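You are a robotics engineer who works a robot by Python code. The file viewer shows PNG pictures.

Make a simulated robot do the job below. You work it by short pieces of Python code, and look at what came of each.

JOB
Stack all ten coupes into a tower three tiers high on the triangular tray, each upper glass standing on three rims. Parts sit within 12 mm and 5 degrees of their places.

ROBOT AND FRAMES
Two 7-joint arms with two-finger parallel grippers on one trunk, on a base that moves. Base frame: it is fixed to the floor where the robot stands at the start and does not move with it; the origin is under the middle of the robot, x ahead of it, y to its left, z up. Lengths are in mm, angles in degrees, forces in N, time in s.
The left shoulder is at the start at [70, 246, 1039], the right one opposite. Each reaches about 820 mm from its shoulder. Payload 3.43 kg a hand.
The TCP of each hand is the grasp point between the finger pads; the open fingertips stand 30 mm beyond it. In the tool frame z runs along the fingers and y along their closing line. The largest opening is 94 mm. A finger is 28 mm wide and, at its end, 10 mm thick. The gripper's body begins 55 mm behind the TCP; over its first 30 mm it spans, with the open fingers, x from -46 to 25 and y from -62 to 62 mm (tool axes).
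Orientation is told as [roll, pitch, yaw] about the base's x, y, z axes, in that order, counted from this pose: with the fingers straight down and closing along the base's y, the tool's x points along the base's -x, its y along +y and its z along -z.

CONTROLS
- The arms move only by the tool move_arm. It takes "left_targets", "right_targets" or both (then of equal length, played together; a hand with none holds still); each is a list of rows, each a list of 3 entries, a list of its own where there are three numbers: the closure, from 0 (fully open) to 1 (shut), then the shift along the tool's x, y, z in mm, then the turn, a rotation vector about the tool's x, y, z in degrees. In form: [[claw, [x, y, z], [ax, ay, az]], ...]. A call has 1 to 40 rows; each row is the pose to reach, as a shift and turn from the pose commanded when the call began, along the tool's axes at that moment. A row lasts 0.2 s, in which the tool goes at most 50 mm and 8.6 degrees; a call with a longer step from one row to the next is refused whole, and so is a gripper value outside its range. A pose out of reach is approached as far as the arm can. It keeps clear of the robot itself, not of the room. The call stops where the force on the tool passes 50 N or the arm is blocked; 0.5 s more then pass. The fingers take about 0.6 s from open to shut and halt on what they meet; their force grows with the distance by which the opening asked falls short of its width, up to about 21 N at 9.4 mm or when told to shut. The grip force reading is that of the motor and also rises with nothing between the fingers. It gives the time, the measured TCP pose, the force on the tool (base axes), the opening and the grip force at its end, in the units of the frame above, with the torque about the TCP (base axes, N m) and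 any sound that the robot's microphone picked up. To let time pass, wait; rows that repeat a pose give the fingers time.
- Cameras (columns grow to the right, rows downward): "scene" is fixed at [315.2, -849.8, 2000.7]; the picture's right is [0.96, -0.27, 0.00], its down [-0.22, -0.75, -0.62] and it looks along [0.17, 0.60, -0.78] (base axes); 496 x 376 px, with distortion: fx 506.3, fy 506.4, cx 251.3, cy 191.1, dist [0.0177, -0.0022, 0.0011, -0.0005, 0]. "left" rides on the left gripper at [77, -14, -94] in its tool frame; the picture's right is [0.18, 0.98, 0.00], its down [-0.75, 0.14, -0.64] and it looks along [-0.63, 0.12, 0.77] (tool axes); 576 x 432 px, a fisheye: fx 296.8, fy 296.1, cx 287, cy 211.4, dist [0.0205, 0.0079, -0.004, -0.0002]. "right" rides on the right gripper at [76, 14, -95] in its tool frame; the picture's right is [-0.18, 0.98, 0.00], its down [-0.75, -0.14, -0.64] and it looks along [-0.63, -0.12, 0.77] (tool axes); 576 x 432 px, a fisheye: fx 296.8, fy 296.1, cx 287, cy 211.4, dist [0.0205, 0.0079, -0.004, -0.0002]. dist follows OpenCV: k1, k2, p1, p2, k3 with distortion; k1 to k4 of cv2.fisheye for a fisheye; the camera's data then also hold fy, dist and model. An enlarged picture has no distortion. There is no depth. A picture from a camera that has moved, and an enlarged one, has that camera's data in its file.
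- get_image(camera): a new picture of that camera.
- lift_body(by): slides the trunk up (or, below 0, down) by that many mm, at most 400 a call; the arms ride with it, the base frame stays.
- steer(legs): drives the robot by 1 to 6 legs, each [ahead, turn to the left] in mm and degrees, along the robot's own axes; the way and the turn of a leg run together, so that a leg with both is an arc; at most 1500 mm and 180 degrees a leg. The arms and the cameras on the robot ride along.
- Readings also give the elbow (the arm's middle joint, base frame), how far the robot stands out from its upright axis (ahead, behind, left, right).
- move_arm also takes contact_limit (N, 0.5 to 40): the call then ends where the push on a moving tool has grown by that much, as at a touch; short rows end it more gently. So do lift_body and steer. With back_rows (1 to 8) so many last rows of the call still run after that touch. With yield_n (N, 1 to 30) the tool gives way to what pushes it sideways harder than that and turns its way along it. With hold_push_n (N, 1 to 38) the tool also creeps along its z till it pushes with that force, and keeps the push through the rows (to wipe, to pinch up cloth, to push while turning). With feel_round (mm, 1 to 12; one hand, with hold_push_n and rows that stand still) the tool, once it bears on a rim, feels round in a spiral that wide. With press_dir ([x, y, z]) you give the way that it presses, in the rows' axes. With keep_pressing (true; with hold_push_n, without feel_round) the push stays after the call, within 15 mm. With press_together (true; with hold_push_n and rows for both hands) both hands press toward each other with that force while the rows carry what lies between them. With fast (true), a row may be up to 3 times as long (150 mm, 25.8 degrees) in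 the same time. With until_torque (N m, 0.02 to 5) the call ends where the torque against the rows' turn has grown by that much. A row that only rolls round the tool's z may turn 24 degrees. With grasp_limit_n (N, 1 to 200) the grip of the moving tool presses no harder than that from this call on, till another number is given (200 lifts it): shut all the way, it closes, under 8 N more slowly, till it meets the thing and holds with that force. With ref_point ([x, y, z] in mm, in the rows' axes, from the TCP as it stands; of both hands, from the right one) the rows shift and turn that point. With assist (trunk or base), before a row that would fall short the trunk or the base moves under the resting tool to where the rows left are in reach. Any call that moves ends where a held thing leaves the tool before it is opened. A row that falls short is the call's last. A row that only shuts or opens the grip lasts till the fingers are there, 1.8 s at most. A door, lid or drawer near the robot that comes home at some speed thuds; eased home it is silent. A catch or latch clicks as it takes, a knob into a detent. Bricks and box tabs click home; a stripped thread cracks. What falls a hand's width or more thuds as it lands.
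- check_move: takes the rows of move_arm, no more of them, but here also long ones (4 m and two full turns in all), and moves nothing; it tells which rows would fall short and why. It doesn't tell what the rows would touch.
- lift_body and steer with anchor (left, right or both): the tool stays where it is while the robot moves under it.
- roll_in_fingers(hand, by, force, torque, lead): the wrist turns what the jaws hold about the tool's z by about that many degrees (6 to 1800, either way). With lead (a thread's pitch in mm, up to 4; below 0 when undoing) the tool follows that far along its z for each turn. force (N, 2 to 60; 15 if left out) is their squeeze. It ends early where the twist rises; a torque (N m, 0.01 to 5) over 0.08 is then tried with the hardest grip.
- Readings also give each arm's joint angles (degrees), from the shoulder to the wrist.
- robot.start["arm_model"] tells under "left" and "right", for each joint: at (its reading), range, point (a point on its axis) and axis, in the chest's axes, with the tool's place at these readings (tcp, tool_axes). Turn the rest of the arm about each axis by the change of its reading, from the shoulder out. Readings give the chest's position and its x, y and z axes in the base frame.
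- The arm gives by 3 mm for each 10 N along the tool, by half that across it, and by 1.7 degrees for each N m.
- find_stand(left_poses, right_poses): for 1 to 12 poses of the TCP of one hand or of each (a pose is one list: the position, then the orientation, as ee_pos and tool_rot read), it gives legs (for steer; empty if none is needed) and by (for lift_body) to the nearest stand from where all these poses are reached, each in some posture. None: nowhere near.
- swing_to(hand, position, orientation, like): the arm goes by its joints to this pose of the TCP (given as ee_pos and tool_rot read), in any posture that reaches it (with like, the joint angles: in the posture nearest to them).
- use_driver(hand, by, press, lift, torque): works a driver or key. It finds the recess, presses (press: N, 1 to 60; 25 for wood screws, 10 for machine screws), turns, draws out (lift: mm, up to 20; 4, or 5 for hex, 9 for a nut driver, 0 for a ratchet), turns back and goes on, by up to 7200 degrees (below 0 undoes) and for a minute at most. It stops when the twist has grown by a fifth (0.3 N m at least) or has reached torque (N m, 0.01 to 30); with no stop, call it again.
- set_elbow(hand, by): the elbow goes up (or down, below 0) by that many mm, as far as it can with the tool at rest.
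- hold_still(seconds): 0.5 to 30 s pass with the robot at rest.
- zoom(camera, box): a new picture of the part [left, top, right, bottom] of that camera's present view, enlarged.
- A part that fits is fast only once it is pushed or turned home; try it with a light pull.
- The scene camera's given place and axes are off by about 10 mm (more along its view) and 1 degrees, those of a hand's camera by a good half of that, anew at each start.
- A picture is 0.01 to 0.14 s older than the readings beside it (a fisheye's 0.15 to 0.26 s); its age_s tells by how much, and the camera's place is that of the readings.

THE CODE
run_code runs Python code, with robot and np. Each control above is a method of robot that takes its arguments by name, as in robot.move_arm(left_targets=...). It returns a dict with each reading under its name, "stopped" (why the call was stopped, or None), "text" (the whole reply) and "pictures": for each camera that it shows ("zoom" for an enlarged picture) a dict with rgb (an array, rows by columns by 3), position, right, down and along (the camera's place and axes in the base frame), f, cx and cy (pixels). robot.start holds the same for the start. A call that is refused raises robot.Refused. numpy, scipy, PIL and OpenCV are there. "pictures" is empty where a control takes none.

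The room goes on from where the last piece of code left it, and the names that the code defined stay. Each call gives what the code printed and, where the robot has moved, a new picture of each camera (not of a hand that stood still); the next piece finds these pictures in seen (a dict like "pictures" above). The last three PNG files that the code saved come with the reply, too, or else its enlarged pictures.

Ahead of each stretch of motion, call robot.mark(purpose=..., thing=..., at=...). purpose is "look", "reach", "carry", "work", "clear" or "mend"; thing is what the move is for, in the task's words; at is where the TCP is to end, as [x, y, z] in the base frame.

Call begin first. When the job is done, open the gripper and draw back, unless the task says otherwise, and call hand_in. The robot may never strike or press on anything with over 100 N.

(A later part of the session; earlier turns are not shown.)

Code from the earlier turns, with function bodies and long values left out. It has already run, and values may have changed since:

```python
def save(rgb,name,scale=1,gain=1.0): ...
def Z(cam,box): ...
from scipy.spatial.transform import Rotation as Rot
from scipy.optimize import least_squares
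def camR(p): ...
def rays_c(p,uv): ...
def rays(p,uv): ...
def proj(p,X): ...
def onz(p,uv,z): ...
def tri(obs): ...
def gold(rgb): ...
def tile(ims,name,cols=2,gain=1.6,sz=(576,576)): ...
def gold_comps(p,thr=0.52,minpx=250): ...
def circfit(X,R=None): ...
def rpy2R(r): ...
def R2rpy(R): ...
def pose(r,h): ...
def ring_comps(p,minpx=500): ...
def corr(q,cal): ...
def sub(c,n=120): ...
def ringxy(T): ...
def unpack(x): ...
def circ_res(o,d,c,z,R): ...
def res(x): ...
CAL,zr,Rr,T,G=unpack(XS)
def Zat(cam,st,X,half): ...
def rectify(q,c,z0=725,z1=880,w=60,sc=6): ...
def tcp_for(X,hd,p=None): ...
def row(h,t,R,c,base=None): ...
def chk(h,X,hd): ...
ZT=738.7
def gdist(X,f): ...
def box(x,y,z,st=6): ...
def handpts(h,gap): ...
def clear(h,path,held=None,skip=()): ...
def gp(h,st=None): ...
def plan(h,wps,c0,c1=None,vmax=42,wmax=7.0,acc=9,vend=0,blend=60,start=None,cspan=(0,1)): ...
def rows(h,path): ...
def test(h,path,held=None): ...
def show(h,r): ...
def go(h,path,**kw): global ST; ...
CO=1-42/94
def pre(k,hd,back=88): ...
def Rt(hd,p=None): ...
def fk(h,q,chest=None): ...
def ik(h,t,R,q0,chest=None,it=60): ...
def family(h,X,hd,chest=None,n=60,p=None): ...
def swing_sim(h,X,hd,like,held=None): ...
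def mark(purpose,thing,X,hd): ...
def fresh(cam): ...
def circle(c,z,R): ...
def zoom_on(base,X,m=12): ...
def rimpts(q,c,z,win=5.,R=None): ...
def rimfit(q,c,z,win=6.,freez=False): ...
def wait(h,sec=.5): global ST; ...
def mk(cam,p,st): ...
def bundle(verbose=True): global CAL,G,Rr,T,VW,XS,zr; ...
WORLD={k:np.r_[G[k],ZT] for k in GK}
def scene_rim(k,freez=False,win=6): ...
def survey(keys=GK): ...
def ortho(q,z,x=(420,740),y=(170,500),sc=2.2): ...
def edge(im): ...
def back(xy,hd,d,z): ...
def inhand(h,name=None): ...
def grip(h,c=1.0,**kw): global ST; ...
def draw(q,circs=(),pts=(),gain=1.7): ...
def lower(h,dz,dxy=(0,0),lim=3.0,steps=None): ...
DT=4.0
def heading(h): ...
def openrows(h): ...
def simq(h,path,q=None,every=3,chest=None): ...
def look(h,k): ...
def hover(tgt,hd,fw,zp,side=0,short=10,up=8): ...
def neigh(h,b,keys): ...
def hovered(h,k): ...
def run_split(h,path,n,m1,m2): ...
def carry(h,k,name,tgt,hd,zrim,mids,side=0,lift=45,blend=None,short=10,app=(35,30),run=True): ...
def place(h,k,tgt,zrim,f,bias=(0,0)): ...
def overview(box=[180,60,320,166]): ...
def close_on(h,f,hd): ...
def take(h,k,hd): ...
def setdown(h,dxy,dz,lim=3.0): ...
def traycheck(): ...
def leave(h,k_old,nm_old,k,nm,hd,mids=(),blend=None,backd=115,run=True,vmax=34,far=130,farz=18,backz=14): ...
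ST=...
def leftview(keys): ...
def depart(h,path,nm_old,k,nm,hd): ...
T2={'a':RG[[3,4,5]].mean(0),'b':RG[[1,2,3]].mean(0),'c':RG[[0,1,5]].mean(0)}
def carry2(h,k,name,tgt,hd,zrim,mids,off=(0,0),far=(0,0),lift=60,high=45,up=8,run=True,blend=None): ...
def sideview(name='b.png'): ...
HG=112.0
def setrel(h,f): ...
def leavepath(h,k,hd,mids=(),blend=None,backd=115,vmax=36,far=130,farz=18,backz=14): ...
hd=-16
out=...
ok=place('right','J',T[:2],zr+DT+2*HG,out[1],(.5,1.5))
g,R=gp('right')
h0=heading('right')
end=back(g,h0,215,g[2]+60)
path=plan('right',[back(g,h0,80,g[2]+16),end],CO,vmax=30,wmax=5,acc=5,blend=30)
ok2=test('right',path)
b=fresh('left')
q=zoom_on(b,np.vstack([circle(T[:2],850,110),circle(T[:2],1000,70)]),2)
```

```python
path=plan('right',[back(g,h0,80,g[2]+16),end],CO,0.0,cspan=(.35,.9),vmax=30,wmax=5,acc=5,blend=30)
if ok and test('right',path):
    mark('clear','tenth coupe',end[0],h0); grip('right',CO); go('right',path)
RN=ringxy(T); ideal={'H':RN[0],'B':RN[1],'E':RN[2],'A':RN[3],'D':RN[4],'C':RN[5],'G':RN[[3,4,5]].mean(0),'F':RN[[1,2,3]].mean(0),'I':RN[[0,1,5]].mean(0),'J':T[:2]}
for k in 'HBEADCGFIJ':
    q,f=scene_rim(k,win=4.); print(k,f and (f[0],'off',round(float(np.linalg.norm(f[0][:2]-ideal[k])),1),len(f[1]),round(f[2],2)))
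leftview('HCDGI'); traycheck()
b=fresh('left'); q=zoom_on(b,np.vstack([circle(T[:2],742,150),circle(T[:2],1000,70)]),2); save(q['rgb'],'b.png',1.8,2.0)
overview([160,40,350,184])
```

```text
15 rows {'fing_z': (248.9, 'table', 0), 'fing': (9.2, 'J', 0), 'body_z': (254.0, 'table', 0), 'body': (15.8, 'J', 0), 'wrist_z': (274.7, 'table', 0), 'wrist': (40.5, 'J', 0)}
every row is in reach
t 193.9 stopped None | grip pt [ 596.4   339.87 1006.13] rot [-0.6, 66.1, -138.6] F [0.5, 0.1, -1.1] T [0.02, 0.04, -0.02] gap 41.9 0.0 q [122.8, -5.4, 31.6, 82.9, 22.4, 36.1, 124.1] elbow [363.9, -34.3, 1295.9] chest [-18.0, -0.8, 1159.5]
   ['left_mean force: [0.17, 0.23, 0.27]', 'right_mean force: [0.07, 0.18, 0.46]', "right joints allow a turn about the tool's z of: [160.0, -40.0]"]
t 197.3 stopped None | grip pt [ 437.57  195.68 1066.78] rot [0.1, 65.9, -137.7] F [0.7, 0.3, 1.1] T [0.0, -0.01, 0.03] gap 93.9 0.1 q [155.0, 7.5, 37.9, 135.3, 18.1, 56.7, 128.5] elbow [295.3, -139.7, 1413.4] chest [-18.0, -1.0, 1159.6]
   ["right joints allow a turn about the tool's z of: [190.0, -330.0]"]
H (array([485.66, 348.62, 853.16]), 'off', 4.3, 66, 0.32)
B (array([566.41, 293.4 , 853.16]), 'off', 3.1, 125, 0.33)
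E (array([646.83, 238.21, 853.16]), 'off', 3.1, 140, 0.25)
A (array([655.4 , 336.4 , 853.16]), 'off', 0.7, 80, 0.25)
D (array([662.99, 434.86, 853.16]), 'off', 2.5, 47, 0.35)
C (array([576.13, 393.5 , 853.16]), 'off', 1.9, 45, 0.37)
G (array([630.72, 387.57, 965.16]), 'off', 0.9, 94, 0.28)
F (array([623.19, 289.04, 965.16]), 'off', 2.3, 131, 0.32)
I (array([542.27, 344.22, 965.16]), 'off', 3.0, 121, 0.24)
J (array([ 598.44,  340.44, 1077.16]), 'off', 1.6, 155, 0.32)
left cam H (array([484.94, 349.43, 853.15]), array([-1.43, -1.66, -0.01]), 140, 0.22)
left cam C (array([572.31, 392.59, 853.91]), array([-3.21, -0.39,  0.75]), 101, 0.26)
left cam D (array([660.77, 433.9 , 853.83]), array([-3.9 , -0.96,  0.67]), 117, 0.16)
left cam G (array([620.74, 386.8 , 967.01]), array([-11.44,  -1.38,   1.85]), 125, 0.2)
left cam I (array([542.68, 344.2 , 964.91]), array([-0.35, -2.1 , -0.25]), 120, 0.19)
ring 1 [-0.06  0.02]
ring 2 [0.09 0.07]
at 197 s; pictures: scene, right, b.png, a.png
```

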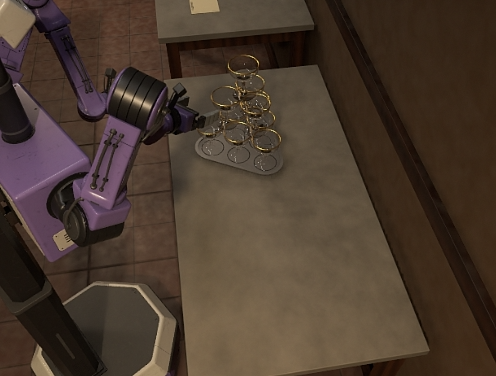

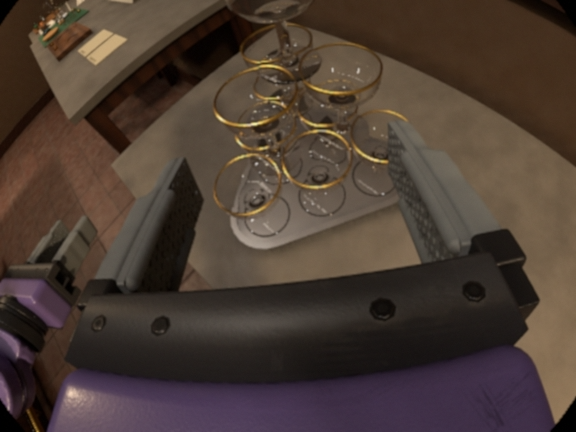

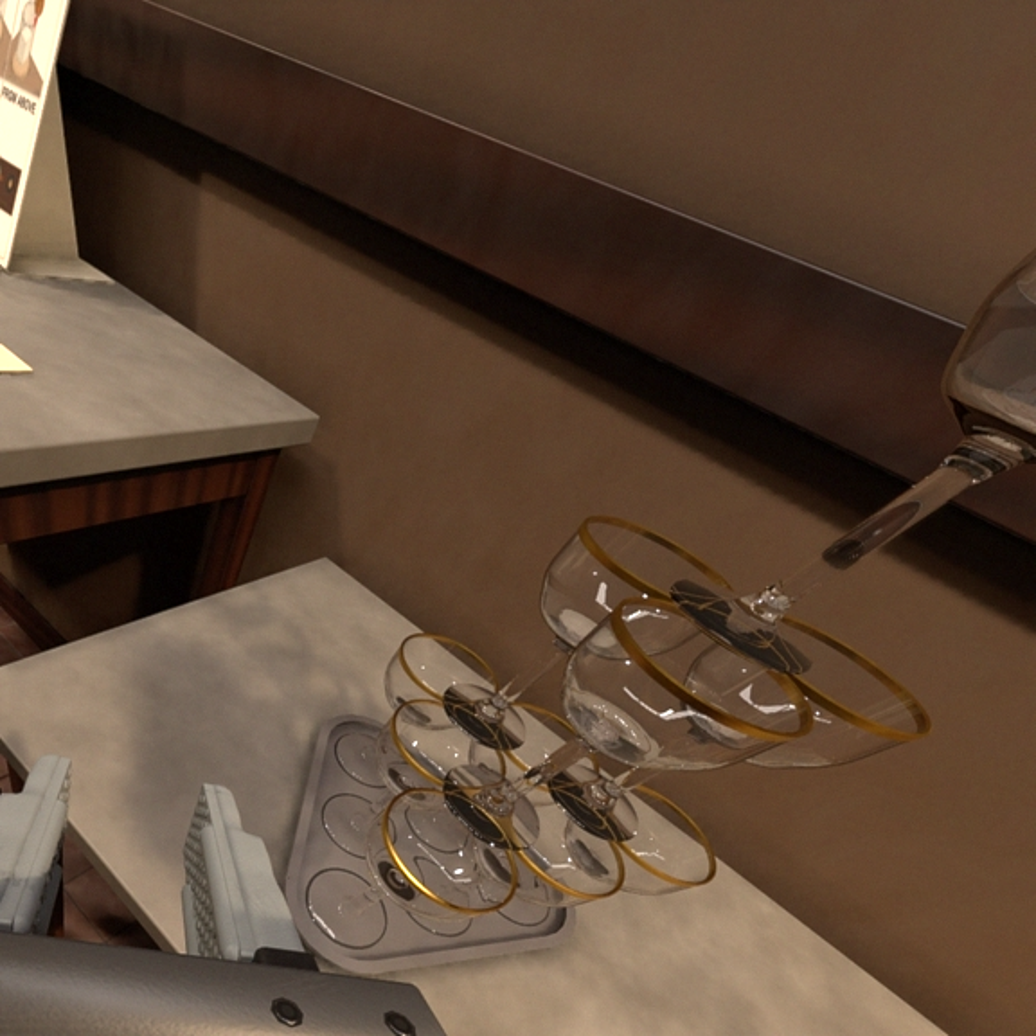

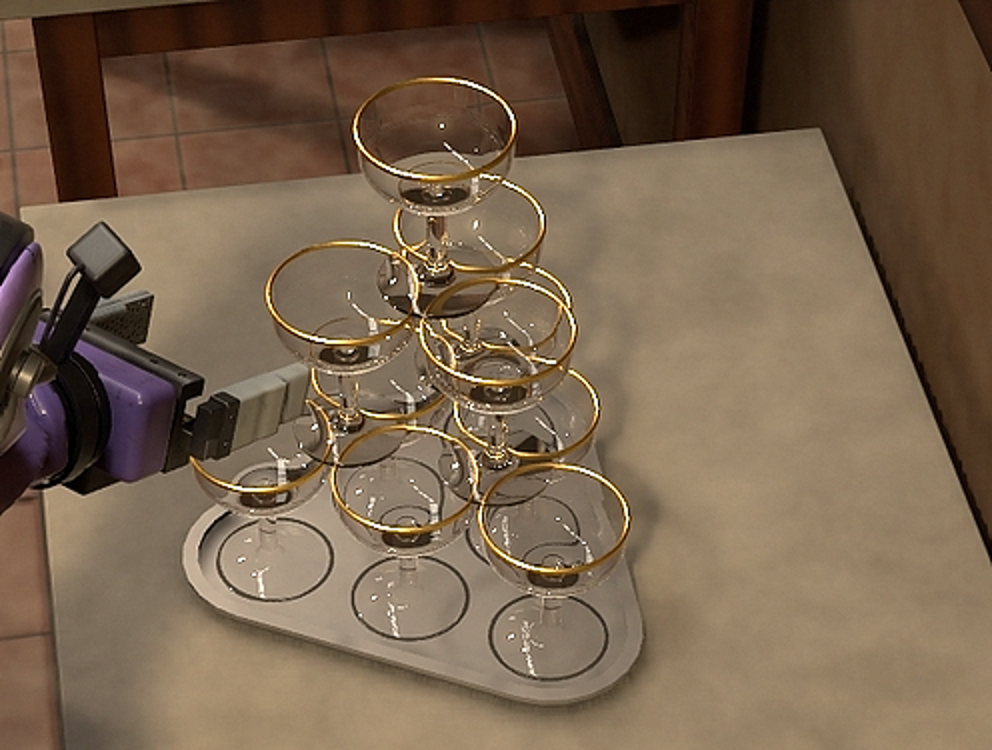

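```python
br=fresh('right')
for k in 'GFIHB':
    z=WORLD[k][2]+zr-ZT; q=zoom_on(br,circle(WORLD[k],z,48)); f=rimfit(q,WORLD[k][:2],z,4); print('right cam',k,f and (f[0][:2]-WORLD[k][:2],len(f[1])))
for k in 'JGFIBE':
    q,f=scene_rim(k,win=4.); o=corr(q,CAL); d=rays(o,f[1])
    def rs(x):
        E=Rot.from_rotvec([x[2],x[3],0],degrees=True).as_matrix(); c=np.r_[x[:2],f[0][2]]
        return circ_res(E.T@(o['position']-c),d@E,np.zeros(2),0,Rr)
    print('tilt',k,least_squares(rs,[*f[0][:2],0,0],loss='cauchy',f_scale=.3).x[2:])
print(clear('right',[(*pose(ST,'right'),0)]),clear('left',[(*pose(ST,'left'),CO)]))
save(Z('left',[230,0,400,90])['rgb'],'a.png',1.6,1.2)
```

```text
right cam G (array([-1.35, -0.41]), 119)
right cam F (array([-0.47, -0.78]), 155)
right cam I (array([-0.54, -1.6 ]), 125)
right cam H (array([-0.62, -1.44]), 163)
right cam B (array([-0.68, -0.54]), 170)
tilt J [ 0.29 -0.29]
tilt G [0.74 0.42]
tilt F [0.71 0.26]
tilt I [ 0.19 -0.05]
tilt B [0.45 0.12]
tilt E [0.5  0.21]
{'fing_z': (308.7, 'table', 0), 'fing': (147.6, 'I', 0), 'body_z': (314.2, 'table', 0), 'body': (227.8, 'J', 0), 'wrist_z': (334.9, 'table', 0), 'wrist': (254.5, 'J', 0)} {'fing_z': (175.9, 'table', 0), 'fing': (160.0, 'H', 0), 'body_z': (181.2, 'table', 0), 'body': (188.6, 'H', 0), 'wrist_z': (201.9, 'table', 0), 'wrist': (238.6, 'H', 0)}
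at 197 s; pictures: a.png
```

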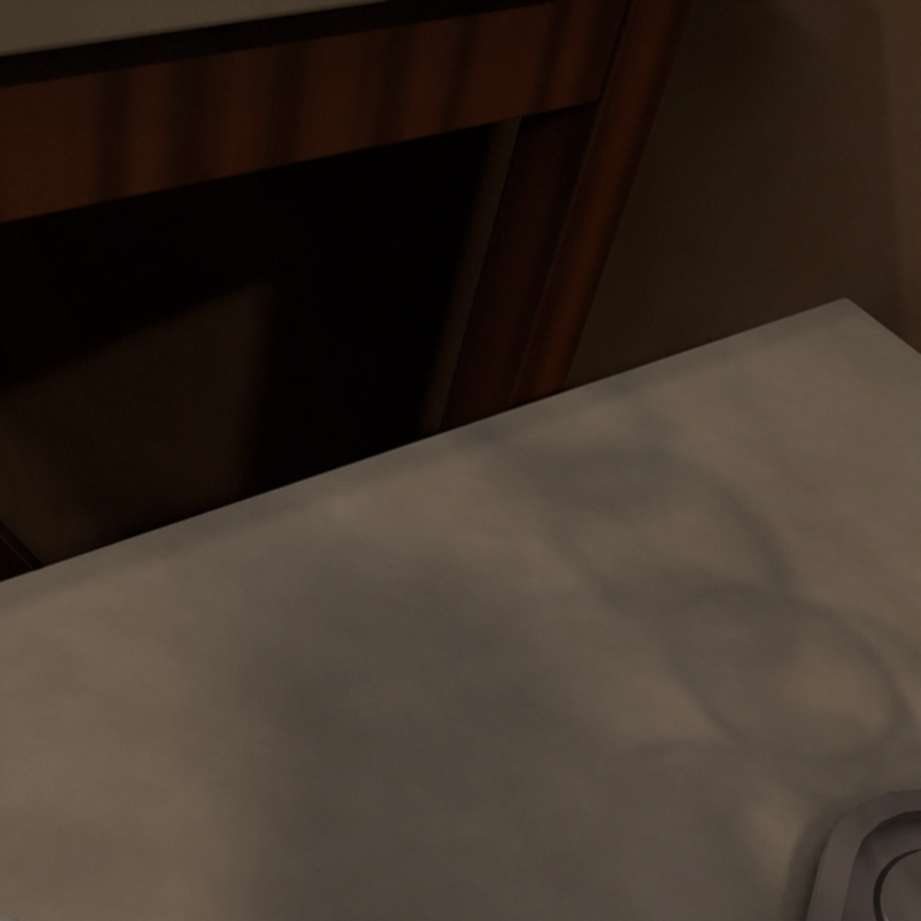

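```python
save(Z('right',[30,0,170,80])['rgb'],'a.png',1.8,1.3)
```

```text
at 197 s; pictures: a.png
```

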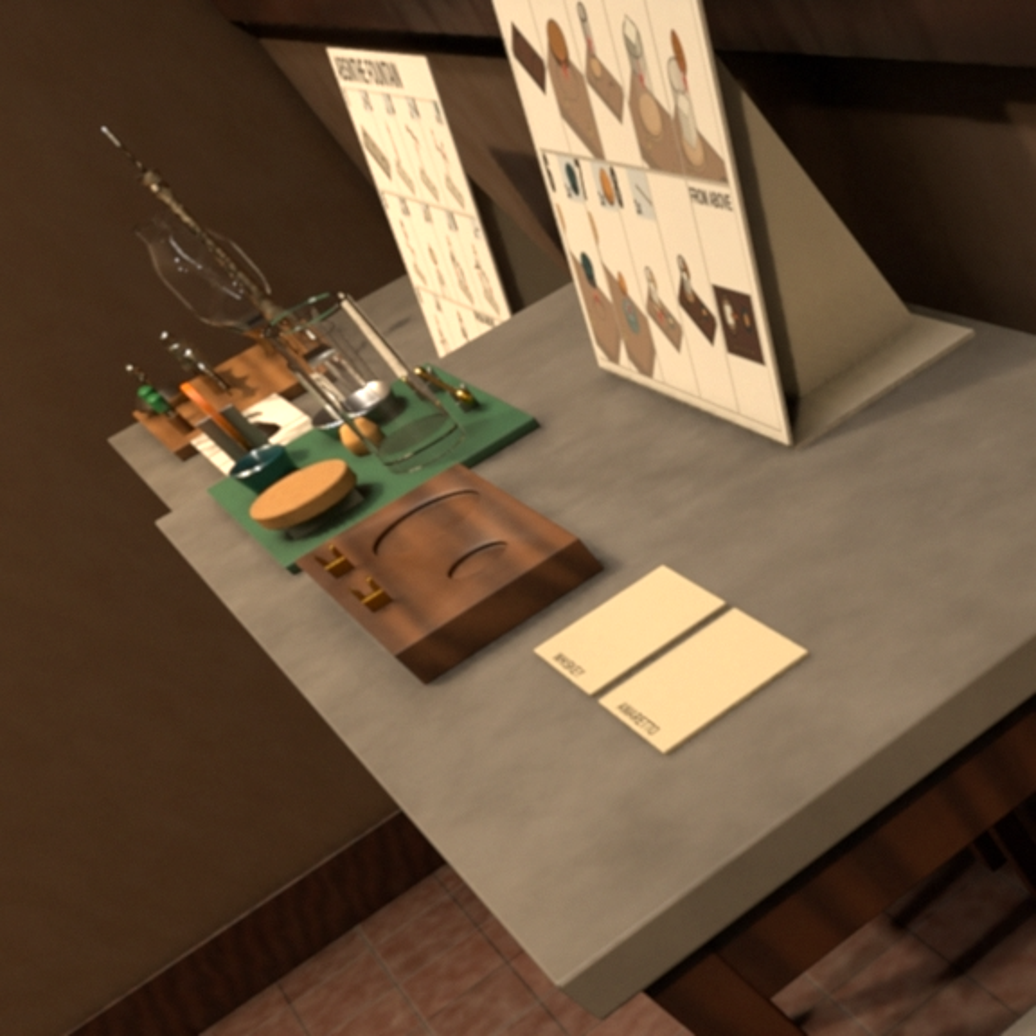

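Request:
hand_in()

```text
Handed in.
```

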